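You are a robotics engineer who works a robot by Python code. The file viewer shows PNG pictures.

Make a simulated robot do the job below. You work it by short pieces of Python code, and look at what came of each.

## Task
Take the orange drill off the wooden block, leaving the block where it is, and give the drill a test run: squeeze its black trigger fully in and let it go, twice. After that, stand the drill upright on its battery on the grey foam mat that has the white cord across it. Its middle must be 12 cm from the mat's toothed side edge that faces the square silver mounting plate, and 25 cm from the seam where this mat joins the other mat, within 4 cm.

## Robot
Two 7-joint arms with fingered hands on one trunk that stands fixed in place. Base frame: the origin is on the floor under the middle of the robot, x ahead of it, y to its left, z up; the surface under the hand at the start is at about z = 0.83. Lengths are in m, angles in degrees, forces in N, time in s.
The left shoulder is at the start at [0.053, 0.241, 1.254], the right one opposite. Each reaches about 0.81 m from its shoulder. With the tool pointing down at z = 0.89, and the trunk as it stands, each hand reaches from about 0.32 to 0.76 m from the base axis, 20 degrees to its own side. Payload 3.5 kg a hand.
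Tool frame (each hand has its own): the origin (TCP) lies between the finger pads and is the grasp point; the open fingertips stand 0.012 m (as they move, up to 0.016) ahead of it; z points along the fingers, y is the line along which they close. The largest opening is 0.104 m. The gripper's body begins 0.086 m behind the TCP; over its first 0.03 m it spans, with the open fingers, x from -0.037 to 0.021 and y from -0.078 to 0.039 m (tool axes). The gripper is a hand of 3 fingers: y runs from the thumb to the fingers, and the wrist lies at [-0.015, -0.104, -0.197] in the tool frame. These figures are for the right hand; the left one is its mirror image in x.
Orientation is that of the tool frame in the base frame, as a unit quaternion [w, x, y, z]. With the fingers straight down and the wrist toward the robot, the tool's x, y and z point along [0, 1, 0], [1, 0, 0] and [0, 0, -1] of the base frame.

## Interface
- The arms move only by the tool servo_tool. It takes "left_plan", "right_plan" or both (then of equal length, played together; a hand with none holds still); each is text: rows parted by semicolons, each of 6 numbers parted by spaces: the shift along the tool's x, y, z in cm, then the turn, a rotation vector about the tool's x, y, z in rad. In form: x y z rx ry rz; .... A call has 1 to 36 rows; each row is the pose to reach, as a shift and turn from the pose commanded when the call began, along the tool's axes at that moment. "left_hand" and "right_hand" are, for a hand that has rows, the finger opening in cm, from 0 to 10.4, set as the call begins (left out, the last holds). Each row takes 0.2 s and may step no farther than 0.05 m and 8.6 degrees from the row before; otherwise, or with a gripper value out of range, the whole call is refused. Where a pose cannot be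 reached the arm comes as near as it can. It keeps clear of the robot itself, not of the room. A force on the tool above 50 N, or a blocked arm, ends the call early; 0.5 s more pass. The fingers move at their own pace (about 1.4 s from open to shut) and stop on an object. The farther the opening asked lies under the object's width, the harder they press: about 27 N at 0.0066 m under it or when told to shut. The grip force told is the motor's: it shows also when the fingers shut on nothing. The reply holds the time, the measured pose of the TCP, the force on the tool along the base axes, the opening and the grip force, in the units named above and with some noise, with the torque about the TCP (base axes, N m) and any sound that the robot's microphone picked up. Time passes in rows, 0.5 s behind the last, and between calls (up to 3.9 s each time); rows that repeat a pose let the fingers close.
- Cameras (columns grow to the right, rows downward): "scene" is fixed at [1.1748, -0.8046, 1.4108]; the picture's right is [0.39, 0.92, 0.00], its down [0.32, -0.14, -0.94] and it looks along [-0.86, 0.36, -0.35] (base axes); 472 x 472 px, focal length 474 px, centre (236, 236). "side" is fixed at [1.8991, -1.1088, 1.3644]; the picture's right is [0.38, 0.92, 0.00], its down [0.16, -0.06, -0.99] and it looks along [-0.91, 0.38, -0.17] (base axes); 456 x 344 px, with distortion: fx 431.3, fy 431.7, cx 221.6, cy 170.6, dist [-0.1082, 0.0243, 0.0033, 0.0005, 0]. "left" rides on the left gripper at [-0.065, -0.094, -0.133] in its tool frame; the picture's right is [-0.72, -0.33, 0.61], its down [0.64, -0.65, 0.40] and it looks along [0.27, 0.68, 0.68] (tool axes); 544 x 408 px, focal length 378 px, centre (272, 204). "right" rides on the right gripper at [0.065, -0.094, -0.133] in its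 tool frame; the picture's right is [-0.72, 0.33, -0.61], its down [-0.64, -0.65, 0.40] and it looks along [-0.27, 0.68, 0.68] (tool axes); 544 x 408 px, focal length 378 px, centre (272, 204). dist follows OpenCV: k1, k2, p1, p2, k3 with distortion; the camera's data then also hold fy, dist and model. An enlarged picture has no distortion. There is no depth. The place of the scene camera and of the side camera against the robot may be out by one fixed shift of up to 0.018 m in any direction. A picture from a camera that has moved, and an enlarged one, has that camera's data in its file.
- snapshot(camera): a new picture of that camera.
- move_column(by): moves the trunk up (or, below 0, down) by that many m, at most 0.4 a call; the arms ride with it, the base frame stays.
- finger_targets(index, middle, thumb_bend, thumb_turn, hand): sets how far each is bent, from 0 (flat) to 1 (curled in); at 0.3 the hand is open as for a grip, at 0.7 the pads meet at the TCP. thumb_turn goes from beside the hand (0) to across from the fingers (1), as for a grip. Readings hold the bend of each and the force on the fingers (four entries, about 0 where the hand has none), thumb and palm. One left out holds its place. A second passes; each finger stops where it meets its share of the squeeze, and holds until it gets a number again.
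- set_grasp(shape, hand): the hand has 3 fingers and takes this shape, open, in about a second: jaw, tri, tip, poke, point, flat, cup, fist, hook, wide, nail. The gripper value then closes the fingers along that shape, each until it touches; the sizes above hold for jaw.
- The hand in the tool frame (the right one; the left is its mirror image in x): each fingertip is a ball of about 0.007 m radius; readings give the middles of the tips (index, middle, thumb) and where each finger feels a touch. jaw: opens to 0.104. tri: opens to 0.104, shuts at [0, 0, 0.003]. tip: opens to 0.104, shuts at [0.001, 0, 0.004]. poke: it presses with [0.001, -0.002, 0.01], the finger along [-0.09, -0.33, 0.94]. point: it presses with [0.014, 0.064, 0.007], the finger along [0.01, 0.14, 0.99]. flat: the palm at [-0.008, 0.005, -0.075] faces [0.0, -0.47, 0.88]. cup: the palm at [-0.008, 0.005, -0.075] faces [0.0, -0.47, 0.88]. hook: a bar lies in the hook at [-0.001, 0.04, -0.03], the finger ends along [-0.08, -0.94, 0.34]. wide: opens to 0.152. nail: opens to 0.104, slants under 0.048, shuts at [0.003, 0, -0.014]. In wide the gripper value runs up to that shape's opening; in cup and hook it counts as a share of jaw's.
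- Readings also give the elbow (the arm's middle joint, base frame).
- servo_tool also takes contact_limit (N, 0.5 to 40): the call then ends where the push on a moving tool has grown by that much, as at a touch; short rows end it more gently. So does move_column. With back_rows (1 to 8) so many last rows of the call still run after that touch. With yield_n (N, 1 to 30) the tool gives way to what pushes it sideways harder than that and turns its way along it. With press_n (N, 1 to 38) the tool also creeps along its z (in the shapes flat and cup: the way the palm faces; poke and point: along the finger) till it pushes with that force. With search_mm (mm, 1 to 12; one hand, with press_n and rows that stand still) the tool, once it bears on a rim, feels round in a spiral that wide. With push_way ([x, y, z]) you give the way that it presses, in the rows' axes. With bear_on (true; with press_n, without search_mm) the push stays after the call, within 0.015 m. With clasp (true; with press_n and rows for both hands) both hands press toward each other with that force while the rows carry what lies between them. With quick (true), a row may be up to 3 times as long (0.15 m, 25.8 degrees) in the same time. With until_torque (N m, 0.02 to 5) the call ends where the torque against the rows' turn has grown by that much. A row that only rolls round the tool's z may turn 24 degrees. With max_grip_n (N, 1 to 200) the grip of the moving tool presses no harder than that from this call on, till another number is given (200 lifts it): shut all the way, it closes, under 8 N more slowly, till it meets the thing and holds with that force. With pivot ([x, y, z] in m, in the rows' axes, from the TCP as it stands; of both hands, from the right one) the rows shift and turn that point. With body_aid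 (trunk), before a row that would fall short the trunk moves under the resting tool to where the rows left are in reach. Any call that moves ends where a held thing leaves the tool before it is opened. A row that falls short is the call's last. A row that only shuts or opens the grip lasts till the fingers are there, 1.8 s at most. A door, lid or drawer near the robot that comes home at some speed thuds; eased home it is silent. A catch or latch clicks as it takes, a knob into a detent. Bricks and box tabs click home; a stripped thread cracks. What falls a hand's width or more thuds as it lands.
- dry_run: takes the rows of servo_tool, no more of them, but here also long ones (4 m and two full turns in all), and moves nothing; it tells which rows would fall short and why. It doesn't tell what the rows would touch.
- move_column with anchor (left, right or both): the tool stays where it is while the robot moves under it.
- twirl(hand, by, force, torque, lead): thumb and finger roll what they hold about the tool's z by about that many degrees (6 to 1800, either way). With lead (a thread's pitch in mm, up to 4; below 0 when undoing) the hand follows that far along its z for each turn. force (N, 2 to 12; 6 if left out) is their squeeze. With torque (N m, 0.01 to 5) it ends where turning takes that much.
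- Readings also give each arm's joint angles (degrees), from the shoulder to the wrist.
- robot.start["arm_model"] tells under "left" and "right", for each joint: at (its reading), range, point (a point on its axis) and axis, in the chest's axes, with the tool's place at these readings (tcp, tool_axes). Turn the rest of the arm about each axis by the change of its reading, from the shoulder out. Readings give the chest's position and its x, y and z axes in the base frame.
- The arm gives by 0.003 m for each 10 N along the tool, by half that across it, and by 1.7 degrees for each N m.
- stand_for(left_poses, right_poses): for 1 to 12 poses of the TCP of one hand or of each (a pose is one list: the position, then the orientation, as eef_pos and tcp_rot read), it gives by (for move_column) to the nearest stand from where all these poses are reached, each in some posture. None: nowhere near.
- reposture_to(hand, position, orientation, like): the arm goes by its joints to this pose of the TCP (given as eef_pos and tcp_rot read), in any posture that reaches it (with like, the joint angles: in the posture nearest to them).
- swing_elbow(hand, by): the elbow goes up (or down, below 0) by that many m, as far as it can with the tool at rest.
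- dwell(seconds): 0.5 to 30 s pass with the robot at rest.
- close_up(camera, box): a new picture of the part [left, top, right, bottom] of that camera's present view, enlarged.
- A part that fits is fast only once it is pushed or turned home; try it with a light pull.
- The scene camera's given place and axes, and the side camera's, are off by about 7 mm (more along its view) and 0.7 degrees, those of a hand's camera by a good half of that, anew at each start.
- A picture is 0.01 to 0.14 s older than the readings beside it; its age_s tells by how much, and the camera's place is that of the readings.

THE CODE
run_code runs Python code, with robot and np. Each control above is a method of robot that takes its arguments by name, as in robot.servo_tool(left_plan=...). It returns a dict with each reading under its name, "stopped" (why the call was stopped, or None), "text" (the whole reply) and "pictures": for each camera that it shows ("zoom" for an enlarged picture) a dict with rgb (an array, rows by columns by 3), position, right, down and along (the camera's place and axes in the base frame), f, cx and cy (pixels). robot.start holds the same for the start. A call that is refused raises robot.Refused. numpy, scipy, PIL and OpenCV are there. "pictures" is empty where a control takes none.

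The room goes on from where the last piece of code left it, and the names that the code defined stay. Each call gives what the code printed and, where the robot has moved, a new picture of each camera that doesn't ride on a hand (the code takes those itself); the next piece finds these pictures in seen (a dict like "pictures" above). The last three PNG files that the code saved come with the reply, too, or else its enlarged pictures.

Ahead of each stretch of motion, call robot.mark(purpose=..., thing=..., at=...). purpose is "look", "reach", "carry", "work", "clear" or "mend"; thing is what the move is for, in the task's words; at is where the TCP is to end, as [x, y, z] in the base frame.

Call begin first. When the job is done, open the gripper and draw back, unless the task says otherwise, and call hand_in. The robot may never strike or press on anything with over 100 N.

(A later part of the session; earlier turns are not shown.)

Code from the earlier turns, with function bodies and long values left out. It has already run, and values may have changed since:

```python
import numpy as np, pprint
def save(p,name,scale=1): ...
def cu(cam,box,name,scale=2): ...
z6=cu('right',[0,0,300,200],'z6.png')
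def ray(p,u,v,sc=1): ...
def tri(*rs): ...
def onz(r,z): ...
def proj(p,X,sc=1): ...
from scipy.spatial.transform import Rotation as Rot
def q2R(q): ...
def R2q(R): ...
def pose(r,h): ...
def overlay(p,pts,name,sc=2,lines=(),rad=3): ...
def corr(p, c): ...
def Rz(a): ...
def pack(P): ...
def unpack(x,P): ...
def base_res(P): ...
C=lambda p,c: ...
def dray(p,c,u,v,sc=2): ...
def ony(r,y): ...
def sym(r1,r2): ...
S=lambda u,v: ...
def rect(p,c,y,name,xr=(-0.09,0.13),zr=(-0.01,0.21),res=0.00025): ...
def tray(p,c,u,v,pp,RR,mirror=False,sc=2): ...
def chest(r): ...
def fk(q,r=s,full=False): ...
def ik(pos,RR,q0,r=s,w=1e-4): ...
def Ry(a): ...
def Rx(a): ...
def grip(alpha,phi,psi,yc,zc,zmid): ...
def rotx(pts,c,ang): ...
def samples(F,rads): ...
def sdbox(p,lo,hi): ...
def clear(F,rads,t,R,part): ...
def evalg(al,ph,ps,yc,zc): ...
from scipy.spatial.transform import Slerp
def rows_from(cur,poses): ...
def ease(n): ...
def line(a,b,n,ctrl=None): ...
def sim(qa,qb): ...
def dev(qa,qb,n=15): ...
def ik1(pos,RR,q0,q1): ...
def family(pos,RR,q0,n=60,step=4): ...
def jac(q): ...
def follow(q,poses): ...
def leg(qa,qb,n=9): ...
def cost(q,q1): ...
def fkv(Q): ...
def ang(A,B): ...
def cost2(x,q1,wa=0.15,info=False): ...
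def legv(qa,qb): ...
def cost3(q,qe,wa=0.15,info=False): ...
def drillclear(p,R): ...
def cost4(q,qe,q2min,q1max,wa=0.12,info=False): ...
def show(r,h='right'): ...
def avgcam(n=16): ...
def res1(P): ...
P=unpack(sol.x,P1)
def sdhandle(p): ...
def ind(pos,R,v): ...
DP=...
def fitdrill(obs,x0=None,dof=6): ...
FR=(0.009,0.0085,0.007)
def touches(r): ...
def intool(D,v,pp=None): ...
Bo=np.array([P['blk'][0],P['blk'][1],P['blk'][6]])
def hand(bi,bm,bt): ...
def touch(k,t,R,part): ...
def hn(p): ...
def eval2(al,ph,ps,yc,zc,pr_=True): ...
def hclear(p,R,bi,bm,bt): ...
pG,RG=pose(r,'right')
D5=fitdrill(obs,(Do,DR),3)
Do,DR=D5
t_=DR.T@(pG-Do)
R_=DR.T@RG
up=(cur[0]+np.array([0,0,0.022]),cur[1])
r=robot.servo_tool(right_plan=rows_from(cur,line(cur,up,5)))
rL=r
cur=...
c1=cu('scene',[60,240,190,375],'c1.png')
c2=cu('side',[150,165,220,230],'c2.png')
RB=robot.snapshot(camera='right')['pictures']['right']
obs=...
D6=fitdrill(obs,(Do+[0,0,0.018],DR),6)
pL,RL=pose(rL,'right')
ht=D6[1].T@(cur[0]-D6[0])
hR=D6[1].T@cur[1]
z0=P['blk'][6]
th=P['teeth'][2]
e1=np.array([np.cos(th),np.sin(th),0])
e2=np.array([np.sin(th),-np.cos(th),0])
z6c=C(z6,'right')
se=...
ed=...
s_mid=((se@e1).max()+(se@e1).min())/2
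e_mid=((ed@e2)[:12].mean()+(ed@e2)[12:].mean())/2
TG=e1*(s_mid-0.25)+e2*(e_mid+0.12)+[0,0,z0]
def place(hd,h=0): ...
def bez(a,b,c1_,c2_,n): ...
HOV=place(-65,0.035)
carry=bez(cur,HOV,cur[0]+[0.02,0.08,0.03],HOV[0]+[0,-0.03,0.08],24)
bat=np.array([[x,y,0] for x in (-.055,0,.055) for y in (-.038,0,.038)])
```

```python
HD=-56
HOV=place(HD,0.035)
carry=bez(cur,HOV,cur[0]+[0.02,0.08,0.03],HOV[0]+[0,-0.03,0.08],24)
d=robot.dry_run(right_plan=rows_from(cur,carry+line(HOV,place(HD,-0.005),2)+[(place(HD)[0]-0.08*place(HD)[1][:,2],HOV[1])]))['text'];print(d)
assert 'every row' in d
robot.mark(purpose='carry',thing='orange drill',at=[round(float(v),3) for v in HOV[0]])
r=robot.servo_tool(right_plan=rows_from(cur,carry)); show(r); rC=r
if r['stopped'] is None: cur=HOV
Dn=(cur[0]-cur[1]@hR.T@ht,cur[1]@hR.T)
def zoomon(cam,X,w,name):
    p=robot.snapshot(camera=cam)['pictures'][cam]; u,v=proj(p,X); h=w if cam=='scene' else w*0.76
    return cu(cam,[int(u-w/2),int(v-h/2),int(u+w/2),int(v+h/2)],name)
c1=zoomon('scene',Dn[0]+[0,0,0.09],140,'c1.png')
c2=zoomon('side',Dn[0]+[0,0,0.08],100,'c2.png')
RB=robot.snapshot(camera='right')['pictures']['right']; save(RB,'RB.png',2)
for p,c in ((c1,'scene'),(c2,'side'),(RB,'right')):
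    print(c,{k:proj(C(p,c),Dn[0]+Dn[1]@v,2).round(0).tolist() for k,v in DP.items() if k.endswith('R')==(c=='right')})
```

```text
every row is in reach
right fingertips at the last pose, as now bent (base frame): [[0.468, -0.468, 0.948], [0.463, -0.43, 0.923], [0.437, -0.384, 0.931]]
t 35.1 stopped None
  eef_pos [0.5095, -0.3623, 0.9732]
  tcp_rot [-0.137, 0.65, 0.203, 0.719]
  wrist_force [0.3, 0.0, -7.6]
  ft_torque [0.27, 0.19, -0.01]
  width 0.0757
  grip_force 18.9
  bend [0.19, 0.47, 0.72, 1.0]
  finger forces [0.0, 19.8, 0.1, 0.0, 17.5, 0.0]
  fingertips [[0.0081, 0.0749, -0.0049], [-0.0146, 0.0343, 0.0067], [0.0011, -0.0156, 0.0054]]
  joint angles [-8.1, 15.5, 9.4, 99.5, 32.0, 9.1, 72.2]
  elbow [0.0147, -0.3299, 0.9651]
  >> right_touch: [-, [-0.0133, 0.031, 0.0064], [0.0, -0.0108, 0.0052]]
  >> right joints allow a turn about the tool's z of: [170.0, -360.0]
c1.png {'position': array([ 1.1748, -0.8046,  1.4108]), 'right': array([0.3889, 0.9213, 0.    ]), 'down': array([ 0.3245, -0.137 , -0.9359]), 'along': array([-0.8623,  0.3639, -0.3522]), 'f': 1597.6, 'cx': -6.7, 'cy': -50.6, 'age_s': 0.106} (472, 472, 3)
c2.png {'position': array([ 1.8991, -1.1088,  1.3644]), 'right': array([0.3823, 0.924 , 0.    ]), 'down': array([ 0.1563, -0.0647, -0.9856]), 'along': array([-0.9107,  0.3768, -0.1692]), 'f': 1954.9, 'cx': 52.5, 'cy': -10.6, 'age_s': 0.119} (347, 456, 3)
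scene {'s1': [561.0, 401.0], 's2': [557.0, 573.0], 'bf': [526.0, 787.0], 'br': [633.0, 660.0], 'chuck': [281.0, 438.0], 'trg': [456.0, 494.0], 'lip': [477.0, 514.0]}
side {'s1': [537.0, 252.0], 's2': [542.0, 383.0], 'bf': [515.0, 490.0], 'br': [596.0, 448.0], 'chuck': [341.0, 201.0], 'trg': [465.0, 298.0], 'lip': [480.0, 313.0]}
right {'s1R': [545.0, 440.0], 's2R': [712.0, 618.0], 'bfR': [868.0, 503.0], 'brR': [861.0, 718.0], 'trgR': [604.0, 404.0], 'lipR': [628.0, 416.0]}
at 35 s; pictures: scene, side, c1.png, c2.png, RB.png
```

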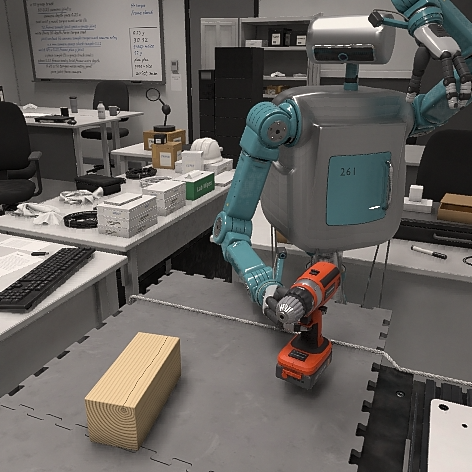

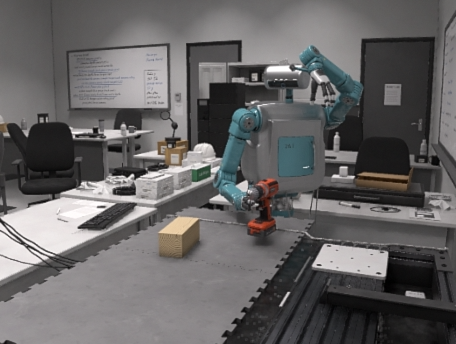

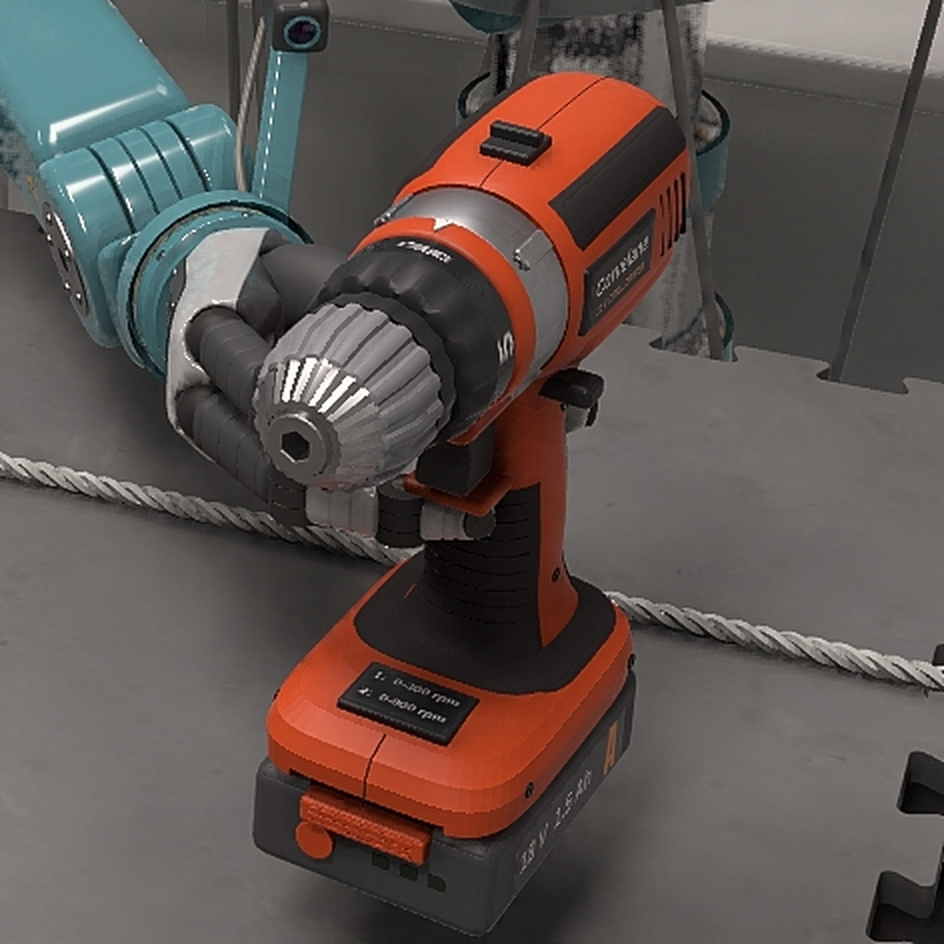

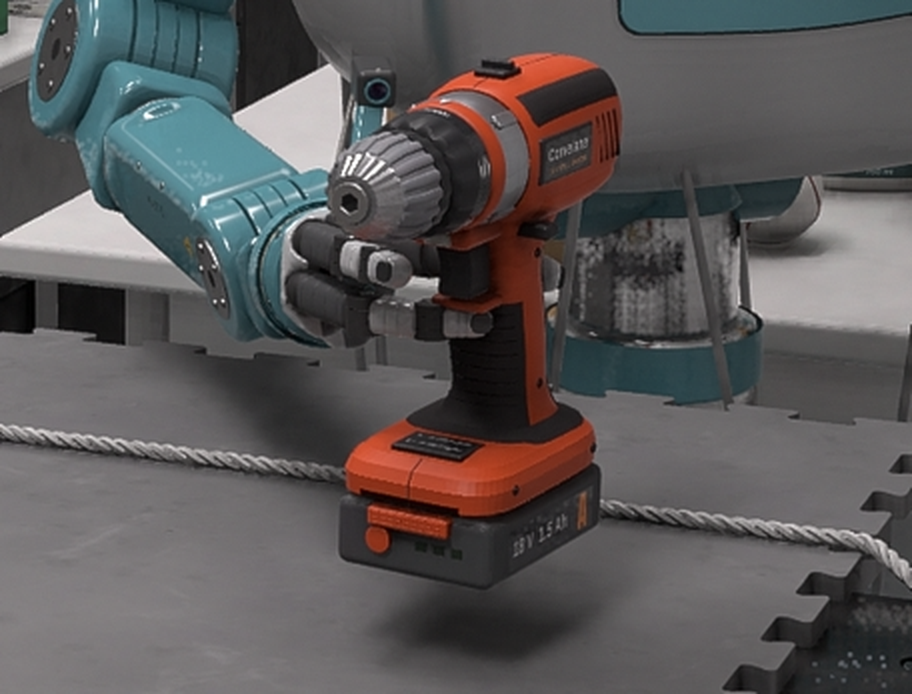

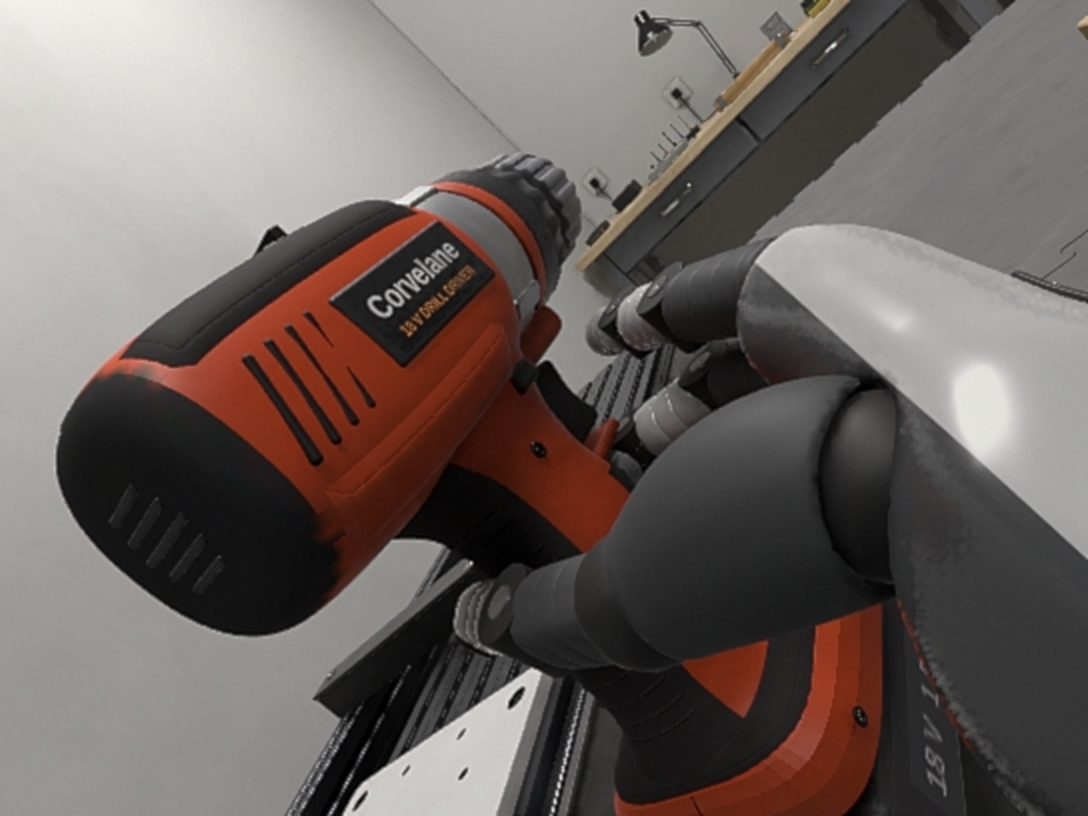

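```python
t0=cu('right',[240,150,350,250],'t0.png')
robot.mark(purpose='work',thing='black trigger',at=[round(float(v),3) for v in cur[0]])
r=robot.finger_targets(index=0.55,hand='right'); show(r); rT=r
t1=cu('right',[240,150,350,250],'t1.png')
c2=zoomon('side',Dn[0]+[0,0,0.12],50,'c2.png')
```

```text
t0.png {'position': array([ 0.3415, -0.337 ,  1.0166]), 'right': array([-0.3035, -0.6258, -0.7185]), 'down': array([ 0.1257,  0.7212, -0.6813]), 'along': array([ 0.9445, -0.2971, -0.1402]), 'f': 1541.9, 'cx': 178.2, 'cy': 220.3, 'age_s': 0.1} (408, 544, 3)
t 36.2 stopped None
  eef_pos [0.5094, -0.3624, 0.9731]
  tcp_rot [-0.137, 0.65, 0.205, 0.719]
  wrist_force [-0.2, -0.3, -9.3]
  ft_torque [0.13, 0.04, -0.01]
  width 0.0584
  grip_force 12.5
  bend [0.42, 0.57, 0.64, 1.0]
  finger forces [3.5, 11.1, 0.0, 0.0, 9.5, 0.0]
  fingertips [[0.0062, 0.0409, 0.0071], [-0.0121, 0.0219, 0.0051], [-0.0047, -0.0314, 0.0054]]
  joint angles [-8.1, 15.7, 9.3, 99.4, 32.0, 9.4, 72.2]
  elbow [0.0139, -0.3286, 0.9674]
  >> right_mean force: [0.04, -0.18, -8.86]
  >> right_touch: [[0.0074, 0.0353, 0.0011], [-0.01, 0.0189, 0.0065], [-0.0047, -0.0266, 0.0054]]
t1.png {'position': array([ 0.3407, -0.3383,  1.0158]), 'right': array([-0.302 , -0.627 , -0.7181]), 'down': array([ 0.1284,  0.7196, -0.6824]), 'along': array([ 0.9446, -0.2982, -0.1368]), 'f': 1541.9, 'cx': 178.2, 'cy': 220.3, 'age_s': 0.1} (408, 544, 3)
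c2.png {'position': array([ 1.8991, -1.1088,  1.3644]), 'right': array([0.3823, 0.924 , 0.    ]), 'down': array([ 0.1563, -0.0647, -0.9856]), 'along': array([-0.9107,  0.3768, -0.1692]), 'f': 3916.8, 'cx': -121.5, 'cy': -102.6, 'age_s': 0.12} (347, 456, 3)
at 36 s; pictures: scene, side, t0.png, t1.png, c2.png
```

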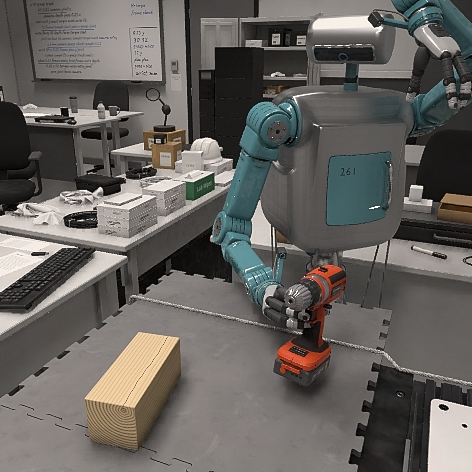

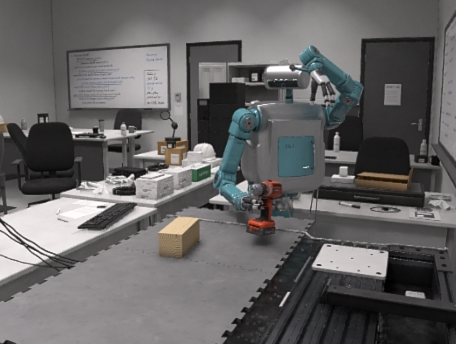

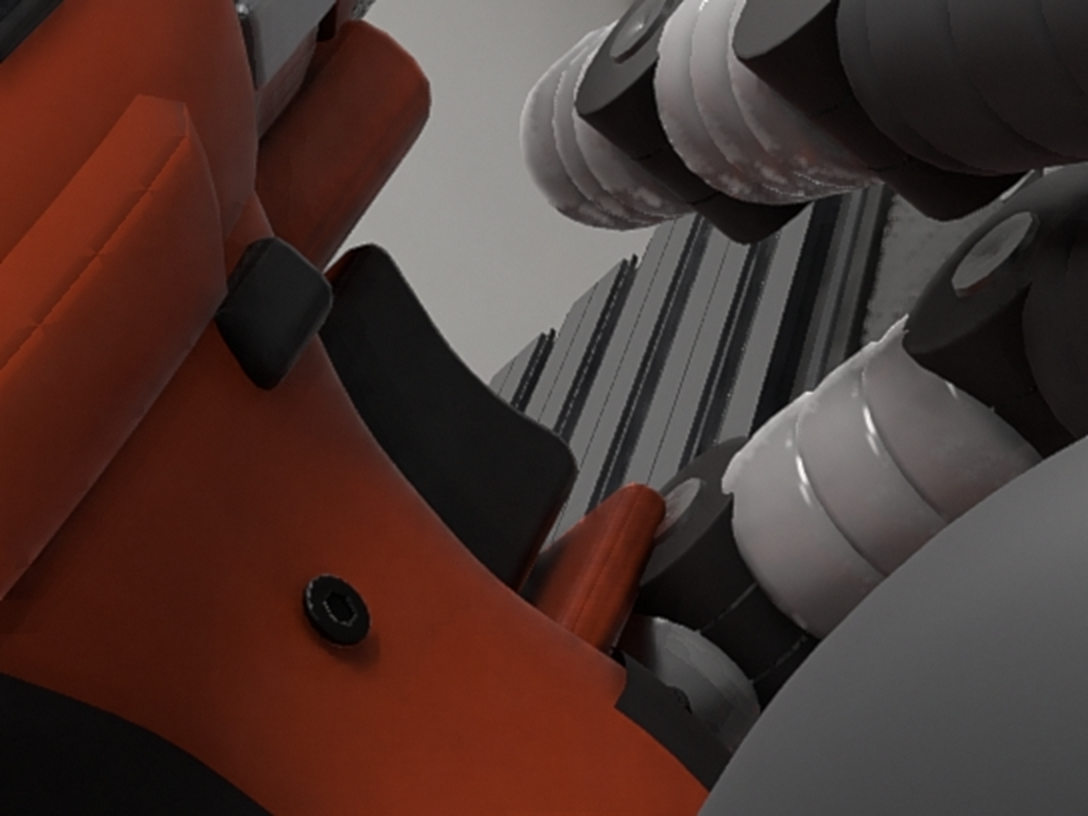

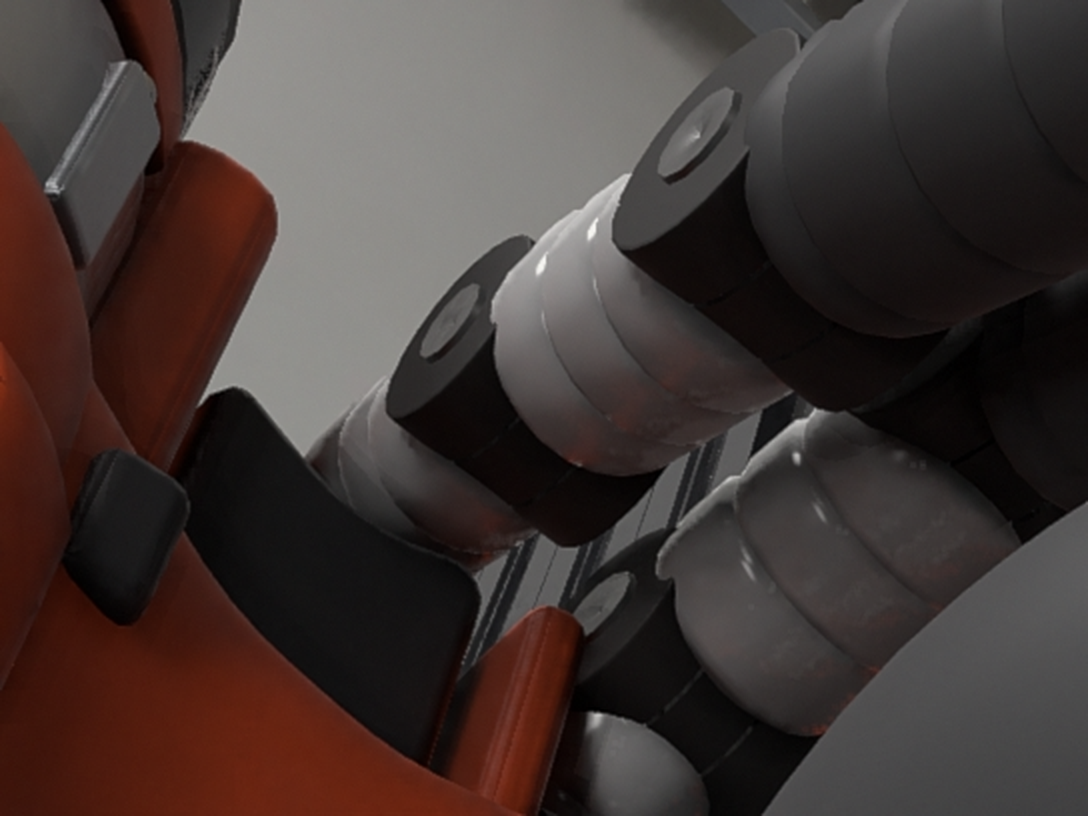

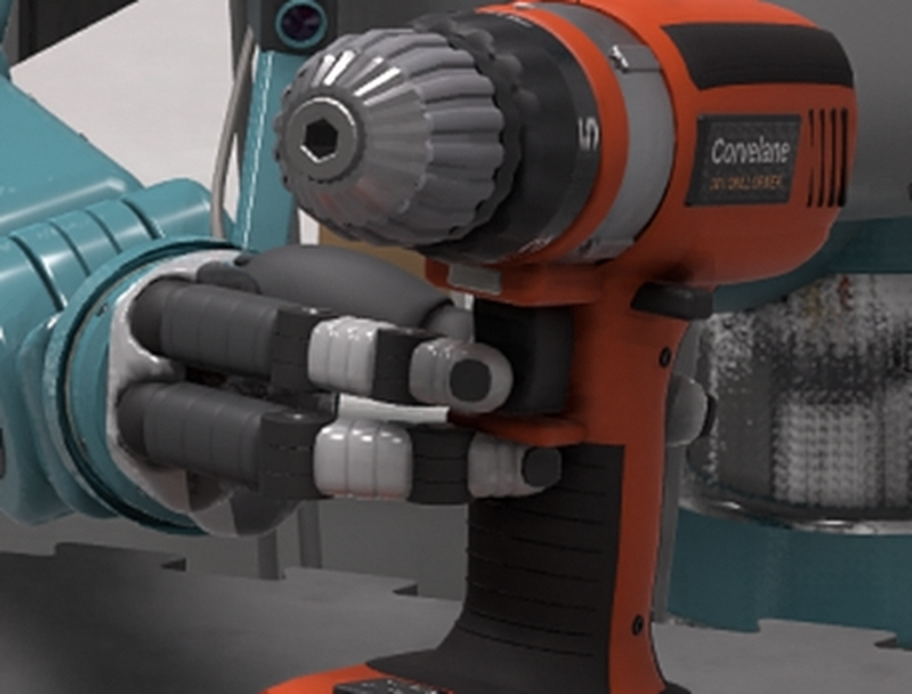

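```python
t1=cu('right',[220,160,340,270],'t1.png')
c2=zoomon('side',Dn[0]+[0,0,0.08],100,'c2.png')
RB=robot.snapshot(camera='right')['pictures']['right']; save(RB,'RB.png',2)
```

```text
t1.png {'position': array([ 0.3407, -0.3383,  1.0158]), 'right': array([-0.3019, -0.6269, -0.7183]), 'down': array([ 0.1285,  0.7197, -0.6822]), 'along': array([ 0.9447, -0.2982, -0.1368]), 'f': 1401.7, 'cx': 242.3, 'cy': 163.2, 'age_s': 0.1} (408, 544, 3)
c2.png {'position': array([ 1.8991, -1.1088,  1.3644]), 'right': array([0.3823, 0.924 , 0.    ]), 'down': array([ 0.1563, -0.0647, -0.9856]), 'along': array([-0.9107,  0.3768, -0.1692]), 'f': 1954.9, 'cx': 52.5, 'cy': -10.6, 'age_s': 0.12} (347, 456, 3)
at 36 s; pictures: t1.png, c2.png, RB.png
```

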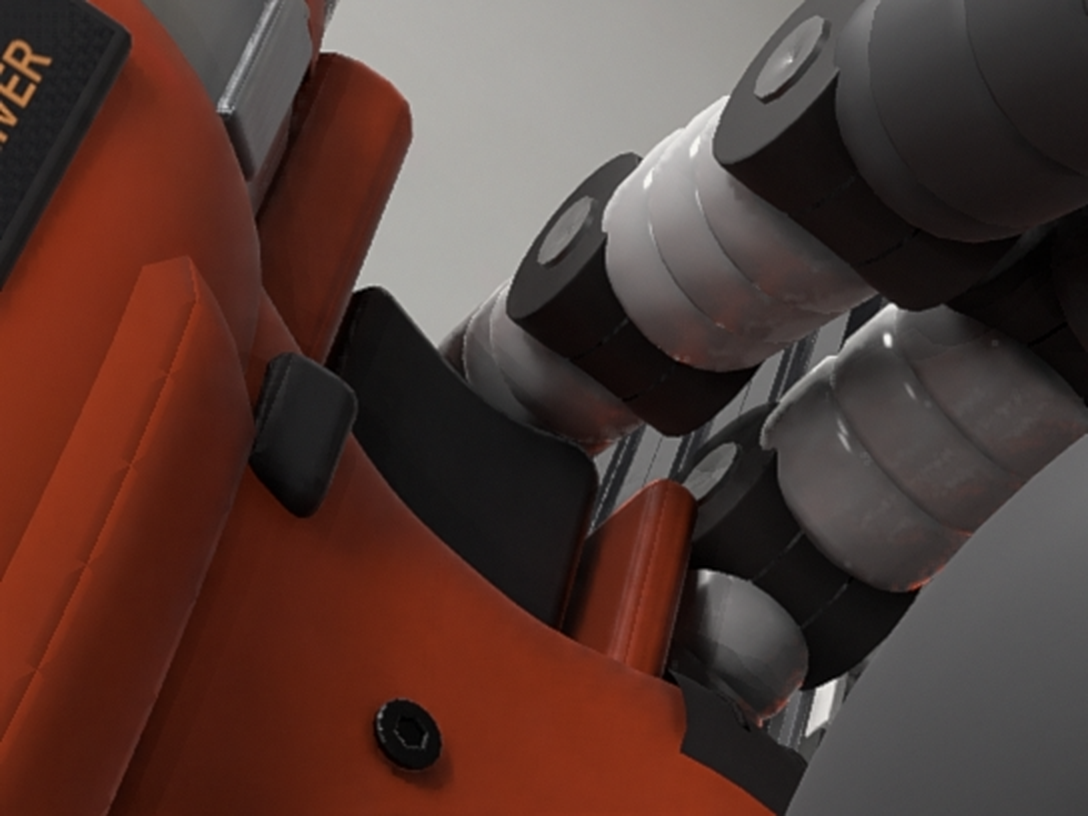

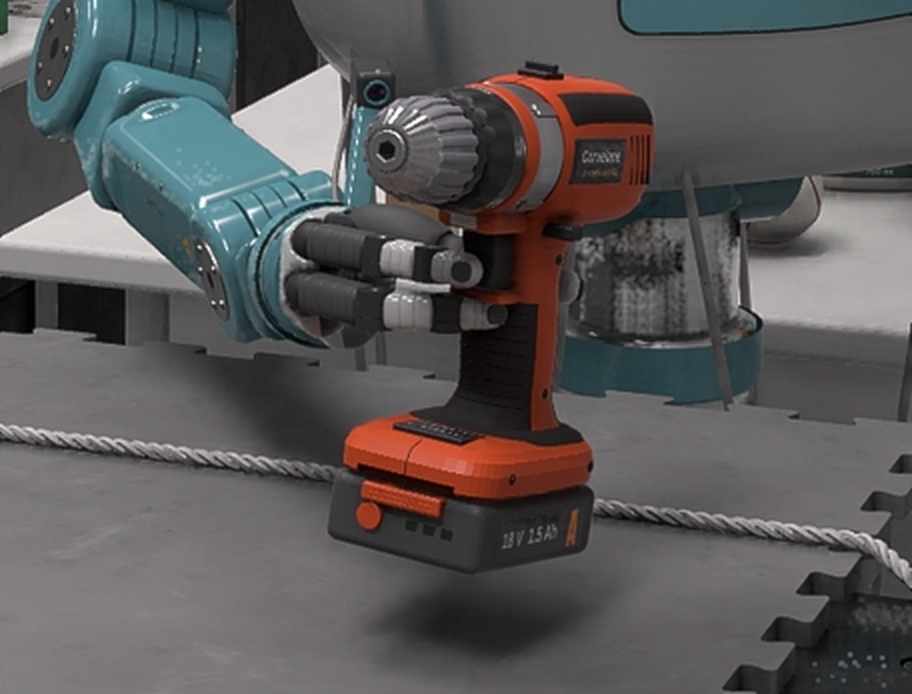

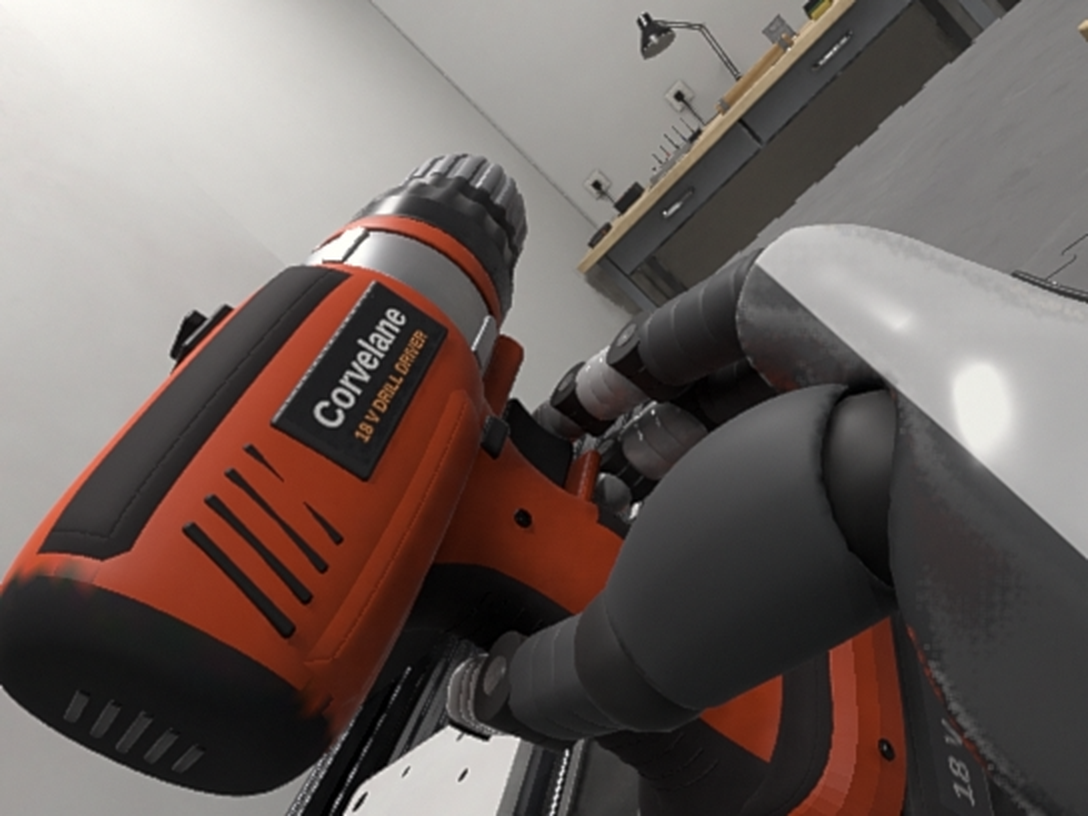

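```python
c1=zoomon('scene',Dn[0]+[0,0,0.09],140,'c1.png')
obs=[(c2,'side','s1',(557,259),2),(c2,'side','s2',(546,393),2),(c2,'side','bf',(512,480),1.5),(c2,'side','br',(591,467),1.5),(c2,'side','chuck',(387,150),2),(RB,'right','s1R',(523,518),4),(RB,'right','brR',(885,748),4)]
D7=fitdrill(obs,Dn,6)
pT,RT=pose(rT,'right')
def inD(D,pp,v): return (pp[0]+np.array(v)@pp[1].T-D[0])@D[1]
print('tips',inD(D7,(pT,RT),rT['right_fingertips'])); print('touch',inD(D7,(pT,RT),rT['right_touch']))
print('battery corners z',(D7[0]+bat@D7[1].T)[:,2]-z0)
print(rT['text'])
```

```text
c1.png {'position': array([ 1.1748, -0.8046,  1.4108]), 'right': array([0.3889, 0.9213, 0.    ]), 'down': array([ 0.3245, -0.137 , -0.9359]), 'along': array([-0.8623,  0.3639, -0.3522]), 'f': 1597.6, 'cx': -6.7, 'cy': -50.6, 'age_s': 0.107} (472, 472, 3)
res [ 1.1  0.6  0.   0.3  0.3  0.  -0.1 -0.  -0.2 -0.4 -0.2 -1.6  0.7  0.6] sd [0.0011 0.0006 0.0003 0.0047 0.0079 0.0067]
origin [ 0.5229 -0.3906  0.8647] ypr [-55.78  -9.91  -3.18]
tips [[ 0.0298  0.0004  0.1166]
 [ 0.0099  0.0025  0.0994]
 [-0.0426  0.0077  0.11  ]]
touch [[ 0.0237 -0.0051  0.1175]
 [ 0.0072  0.004   0.1018]
 [-0.0379  0.0072  0.1097]]
battery corners z [0.0267 0.0246 0.0226 0.0362 0.0341 0.032  0.0456 0.0436 0.0415]
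t: 36.2
left_eef_pos: [0.4419, -0.0891, 1.3367]
left_tcp_rot: [0.0, 0.707, 0.707, -0.001]
left_wrist_force: [0.4, -0.4, 0.4]
left_mean force: [-0.29, 0.01, -0.14]
left_ft_torque: [0.0, 0.0, 0.02]
left_width: 0.1037
left_grip_force: 0.1
left_shape: jaw
left_bend: [0.3, 0.3, 0.3, 0.97]
left_finger forces: [0.1, 0.0, 0.0, 0.1, 0.0, 0.1]
left_fingertips: [[-0.0058, 0.058, 0.0029], [0.0111, 0.0593, 0.004], [-0.0003, -0.0583, 0.0022]]
left_joint angles: [118.6, -10.5, -59.2, 70.2, 64.0, -115.2, 71.2]
left_elbow: [0.3171, 0.1628, 1.3862]
right_eef_pos: [0.5094, -0.3624, 0.9731]
right_tcp_rot: [-0.137, 0.65, 0.205, 0.719]
right_wrist_force: [-0.2, -0.3, -9.3]
right_mean force: [0.04, -0.18, -8.86]
right_ft_torque: [0.13, 0.04, -0.01]
right_width: 0.0584
right_grip_force: 12.5
right_shape: fingers
right_bend: [0.42, 0.57, 0.64, 1.0]
right_finger forces: [3.5, 11.1, 0.0, 0.0, 9.5, 0.0]
right_fingertips: [[0.0062, 0.0409, 0.0071], [-0.0121, 0.0219, 0.0051], [-0.0047, -0.0314, 0.0054]]
right_touch: [[0.0074, 0.0353, 0.0011], [-0.01, 0.0189, 0.0065], [-0.0047, -0.0266, 0.0054]]
right_joint angles: [-8.1, 15.7, 9.3, 99.4, 32.0, 9.4, 72.2]
right_elbow: [0.0139, -0.3286, 0.9674]
trunk travel left (down, up): [-0.35, 0.404]
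chest position: [0.0339, -0.0009, 1.2561]
chest axes: [[0.9959, 0.0, -0.0908], [0.0, 1.0, 0.0004], [0.0908, -0.0004, 0.9959]]
at 36 s; pictures: c1.png
```

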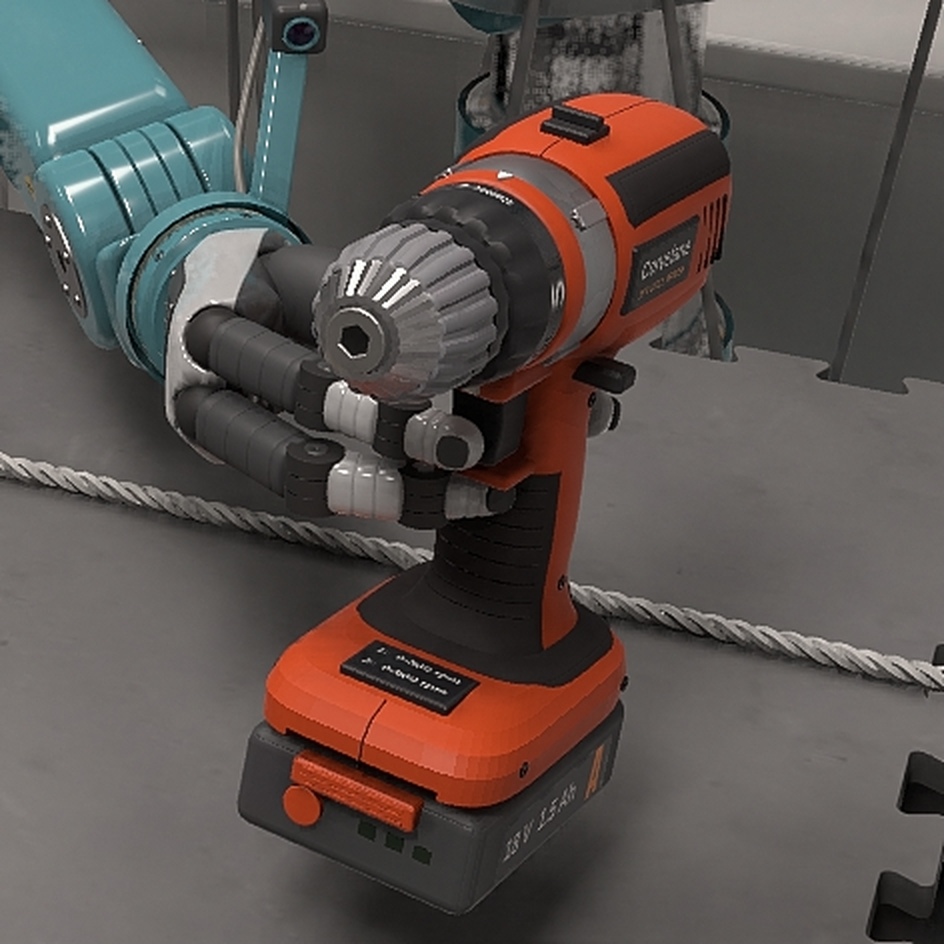

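```python
r=robot.finger_targets(index=0.58,middle=0.64,thumb_bend=0.69,thumb_turn=0.96,hand='right'); show(r); rT=r
t1=cu('right',[220,160,340,270],'t1.png')
c2=zoomon('side',Dn[0]+[0,0,0.08],100,'c2.png')
RB=robot.snapshot(camera='right')['pictures']['right']; save(RB,'RB.png',2)
```

```text
t 37.2 stopped None
  eef_pos [0.5094, -0.3624, 0.973]
  tcp_rot [-0.136, 0.649, 0.207, 0.719]
  wrist_force [-0.4, 0.0, -8.0]
  ft_torque [0.08, 0.08, -0.01]
  width 0.0623
  grip_force 6.1
  bend [0.45, 0.64, 0.5, 0.98]
  finger forces [0.1, 9.8, 0.1, 0.0, 2.7, 0.0]
  fingertips [[0.0056, 0.0367, 0.0074], [-0.0117, 0.0133, 0.004], [0.0039, -0.0395, 0.0019]]
  joint angles [-8.1, 15.7, 9.3, 99.3, 31.9, 9.5, 72.2]
  elbow [0.0139, -0.3286, 0.9674]
  >> right_mean force: [-0.09, -0.21, -8.9]
  >> right_touch: [-, [-0.0077, 0.0128, 0.004], [0.0028, -0.0351, -0.0001]]
t1.png {'position': array([ 0.3406, -0.3382,  1.0157]), 'right': array([-0.3016, -0.628 , -0.7174]), 'down': array([ 0.1288,  0.7187, -0.6832]), 'along': array([ 0.9447, -0.2984, -0.136 ]), 'f': 1401.7, 'cx': 242.3, 'cy': 163.2, 'age_s': 0.106} (408, 544, 3)
c2.png {'position': array([ 1.8991, -1.1088,  1.3644]), 'right': array([0.3823, 0.924 , 0.    ]), 'down': array([ 0.1563, -0.0647, -0.9856]), 'along': array([-0.9107,  0.3768, -0.1692]), 'f': 1954.9, 'cx': 52.5, 'cy': -10.6, 'age_s': 0.126} (347, 456, 3)
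at 37 s; pictures: scene, side, t1.png, c2.png, RB.png
```

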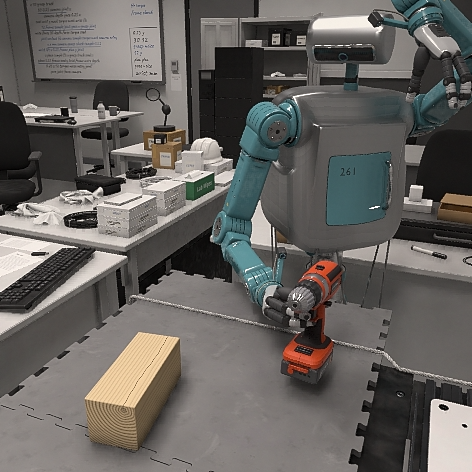

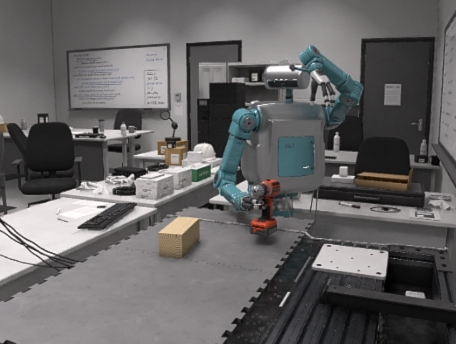

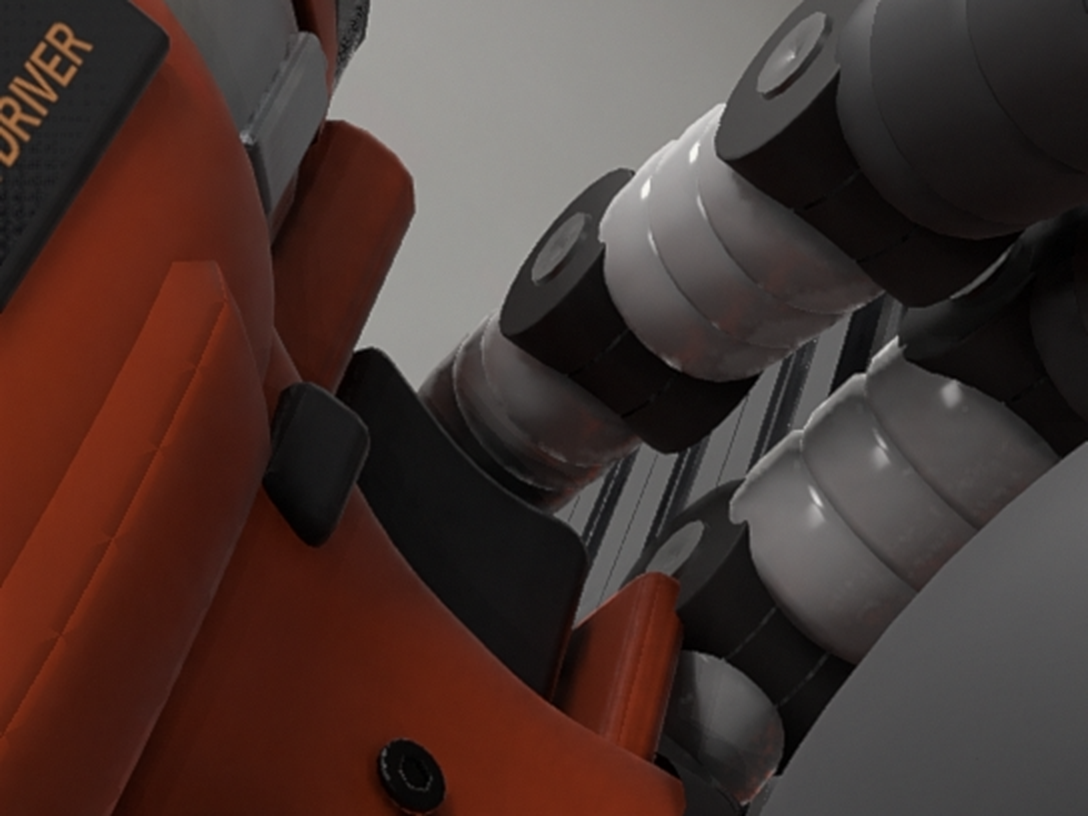

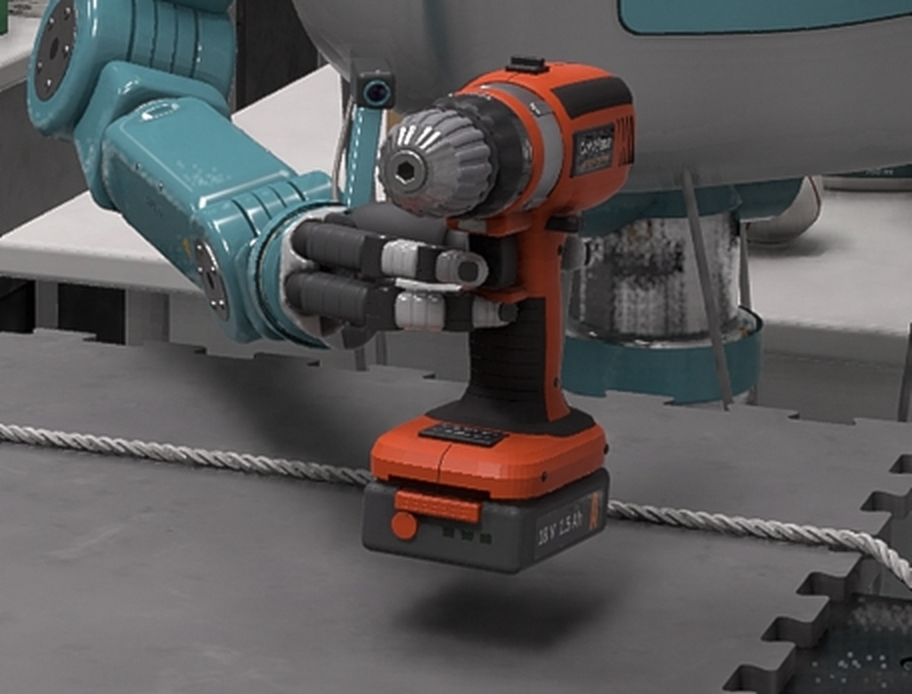

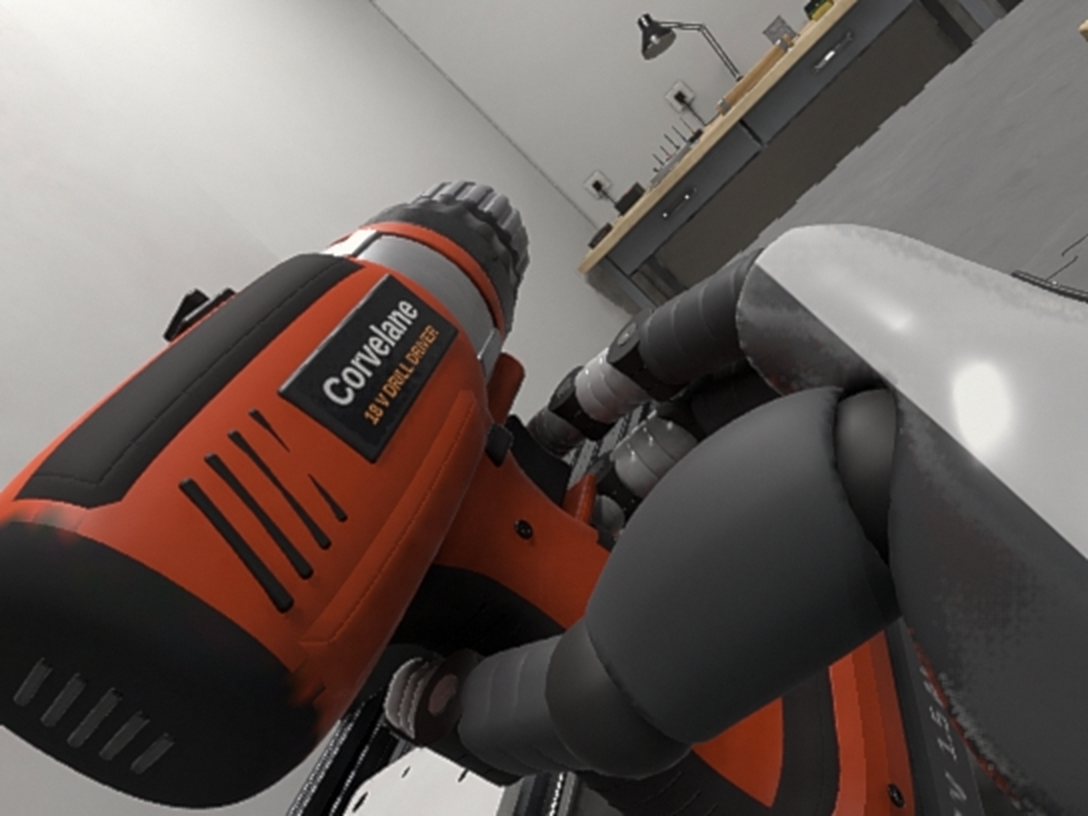

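```python
c3=zoomon('side',Dn[0]+[0,0,0.08],100,'c3.png')
c1=zoomon('scene',Dn[0]+[0,0,0.09],140,'c1.png')
obs=[(c2,'side','s1',(563,250),3),(c2,'side','s2',(558,382),3),(c2,'side','bf',(545,477),1.5),(c2,'side','br',(606,449),2),(c2,'side','chuck',(406,171),2),(RB,'right','s1R',(524,529),4),(RB,'right','brR',(896,796),4)]
D8=fitdrill(obs,Dn,6)
pT,RT=pose(rT,'right')
print('tips',inD(D8,(pT,RT),rT['right_fingertips'])); print('touch',inD(D8,(pT,RT),rT['right_touch'][1:]))
print('battery corners z',(D8[0]+bat@D8[1].T)[:,2]-z0)
print([m for m in dir(robot) if not m.startswith('_')])
```

```text
c3.png {'position': array([ 1.8991, -1.1088,  1.3644]), 'right': array([0.3823, 0.924 , 0.    ]), 'down': array([ 0.1563, -0.0647, -0.9856]), 'along': array([-0.9107,  0.3768, -0.1692]), 'f': 1954.9, 'cx': 52.5, 'cy': -10.6, 'age_s': 0.126} (347, 456, 3)
c1.png {'position': array([ 1.1748, -0.8046,  1.4108]), 'right': array([0.3889, 0.9213, 0.    ]), 'down': array([ 0.3245, -0.137 , -0.9359]), 'along': array([-0.8623,  0.3639, -0.3522]), 'f': 1597.6, 'cx': -6.7, 'cy': -50.6, 'age_s': 0.113} (472, 472, 3)
res [-0.5  0.2 -0.1  0.1 -0.1  0.4  0.5  0.4  0.3 -0.5 -0.4 -1.4  0.2  0.8] sd [0.0011 0.0006 0.0003 0.0052 0.008  0.0067]
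origin [ 0.5165 -0.3744  0.8627] ypr [-50.02  -5.67  -0.82]
tips [[ 0.0344 -0.      0.118 ]
 [ 0.0115  0.0026  0.1   ]
 [-0.0411  0.0106  0.1143]]
touch [[ 0.0108  0.0024  0.104 ]
 [-0.0372  0.0078  0.1131]]
battery corners z [0.0272 0.0267 0.0261 0.0326 0.0321 0.0316 0.0381 0.0375 0.037 ]
['Refused', 'start']
at 37 s; pictures: c3.png, c1.png
```

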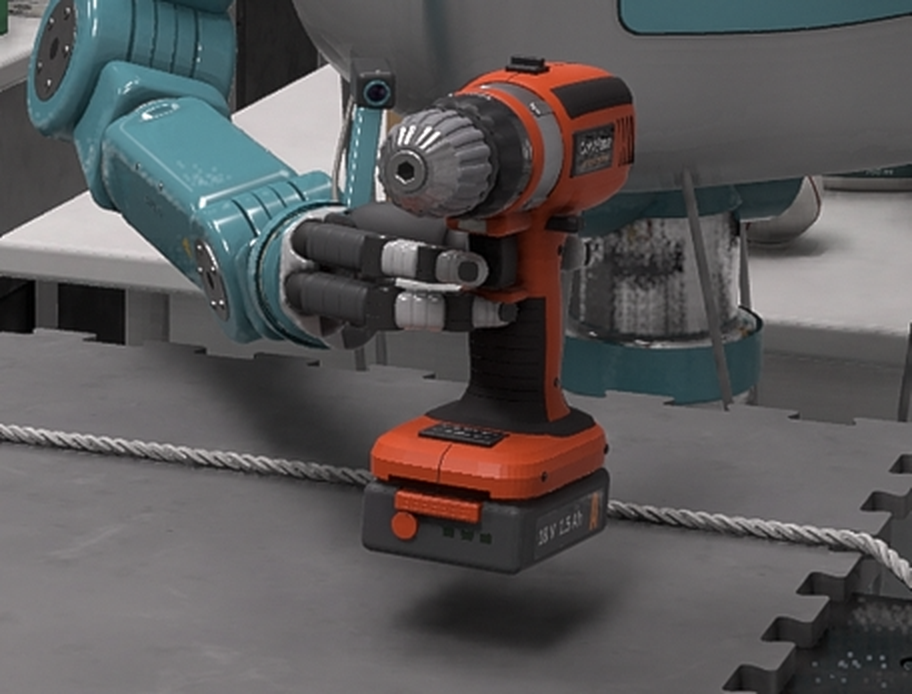

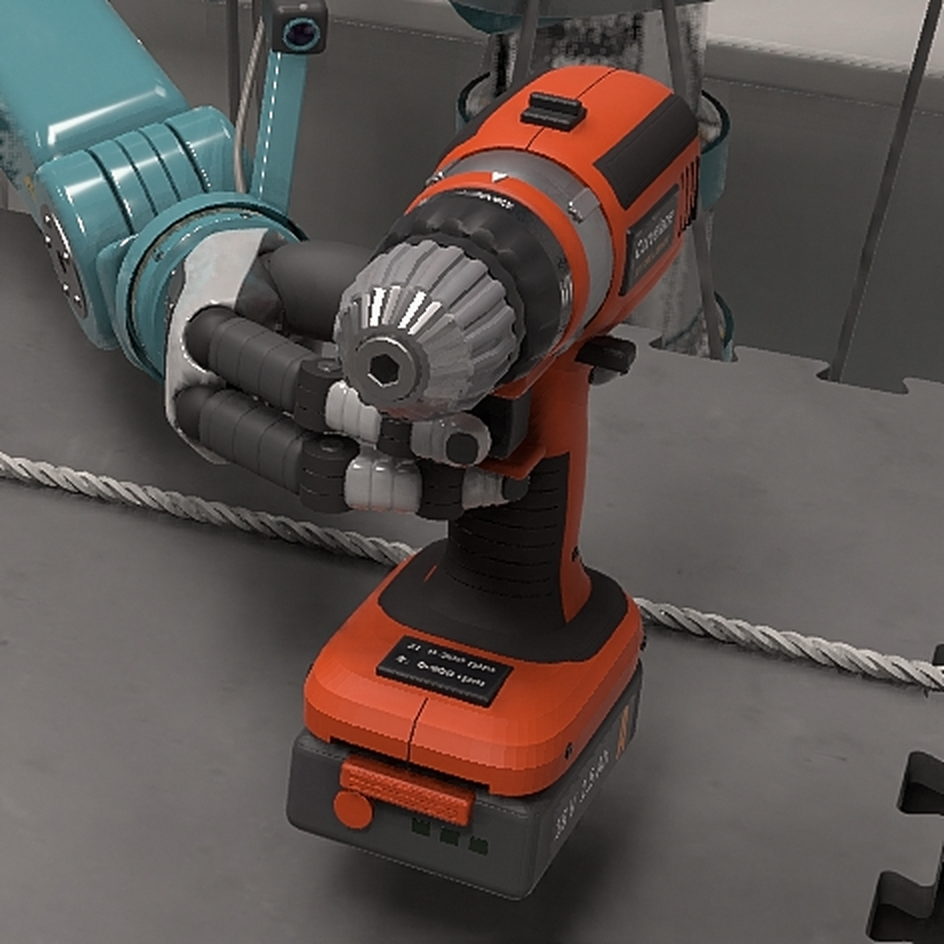

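```python
LOW=(cur[0]+0.08*e1+np.array([0,0,-0.020]),cur[1])
robot.mark(purpose='mend',thing='orange drill',at=[round(float(v),3) for v in LOW[0]])
pth=bez(cur,LOW,cur[0]+[0,0,-0.02]+0.005*e1,LOW[0]-0.04*e1,8)
r=robot.servo_tool(right_plan=rows_from(cur,pth)); show(r); rT=r
if r['stopped'] is None: cur=LOW
Dn=(D8[0]+0.08*e1+[0,0,-0.02],D8[1])
t1=cu('right',[220,160,340,270],'t1.png')
c2=zoomon('side',Dn[0]+[0,0,0.08],100,'c2.png')
RB=robot.snapshot(camera='right')['pictures']['right']; save(RB,'RB.png',2)
```

```text
t 39.3 stopped None
  eef_pos [0.5661, -0.4207, 0.9524]
  tcp_rot [-0.137, 0.649, 0.206, 0.72]
  wrist_force [0.5, 0.5, -6.7]
  ft_torque [0.05, 0.1, -0.02]
  width 0.0617
  grip_force 5.7
  bend [0.45, 0.63, 0.5, 1.0]
  finger forces [0.1, 8.9, 0.1, 0.0, 2.6, 0.1]
  fingertips [[0.0056, 0.0367, 0.0074], [-0.0123, 0.0144, 0.0052], [-0.0009, -0.039, 0.0016]]
  joint angles [5.0, 27.1, 1.1, 77.8, 34.0, 18.1, 80.5]
  elbow [0.0811, -0.3785, 0.9864]
  >> right_touch: [-, [-0.0089, 0.0139, 0.0042], [-0.0004, -0.0341, -0.0013]]
  >> right joints allow a turn about the tool's z of: [160.0, -50.0]
t1.png {'position': array([ 0.3982, -0.3955,  0.9959]), 'right': array([-0.2988, -0.6291, -0.7176]), 'down': array([ 0.128 ,  0.7187, -0.6834]), 'along': array([ 0.9457, -0.296 , -0.1342]), 'f': 1401.7, 'cx': 242.3, 'cy': 163.2, 'age_s': 0.113} (408, 544, 3)
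c2.png {'position': array([ 1.8991, -1.1088,  1.3644]), 'right': array([0.3823, 0.924 , 0.    ]), 'down': array([ 0.1563, -0.0647, -0.9856]), 'along': array([-0.9107,  0.3768, -0.1692]), 'f': 1953.3, 'cx': 75.6, 'cy': -60.5, 'age_s': 0.132} (347, 456, 3)
at 39 s; pictures: scene, side, t1.png, c2.png, RB.png
```

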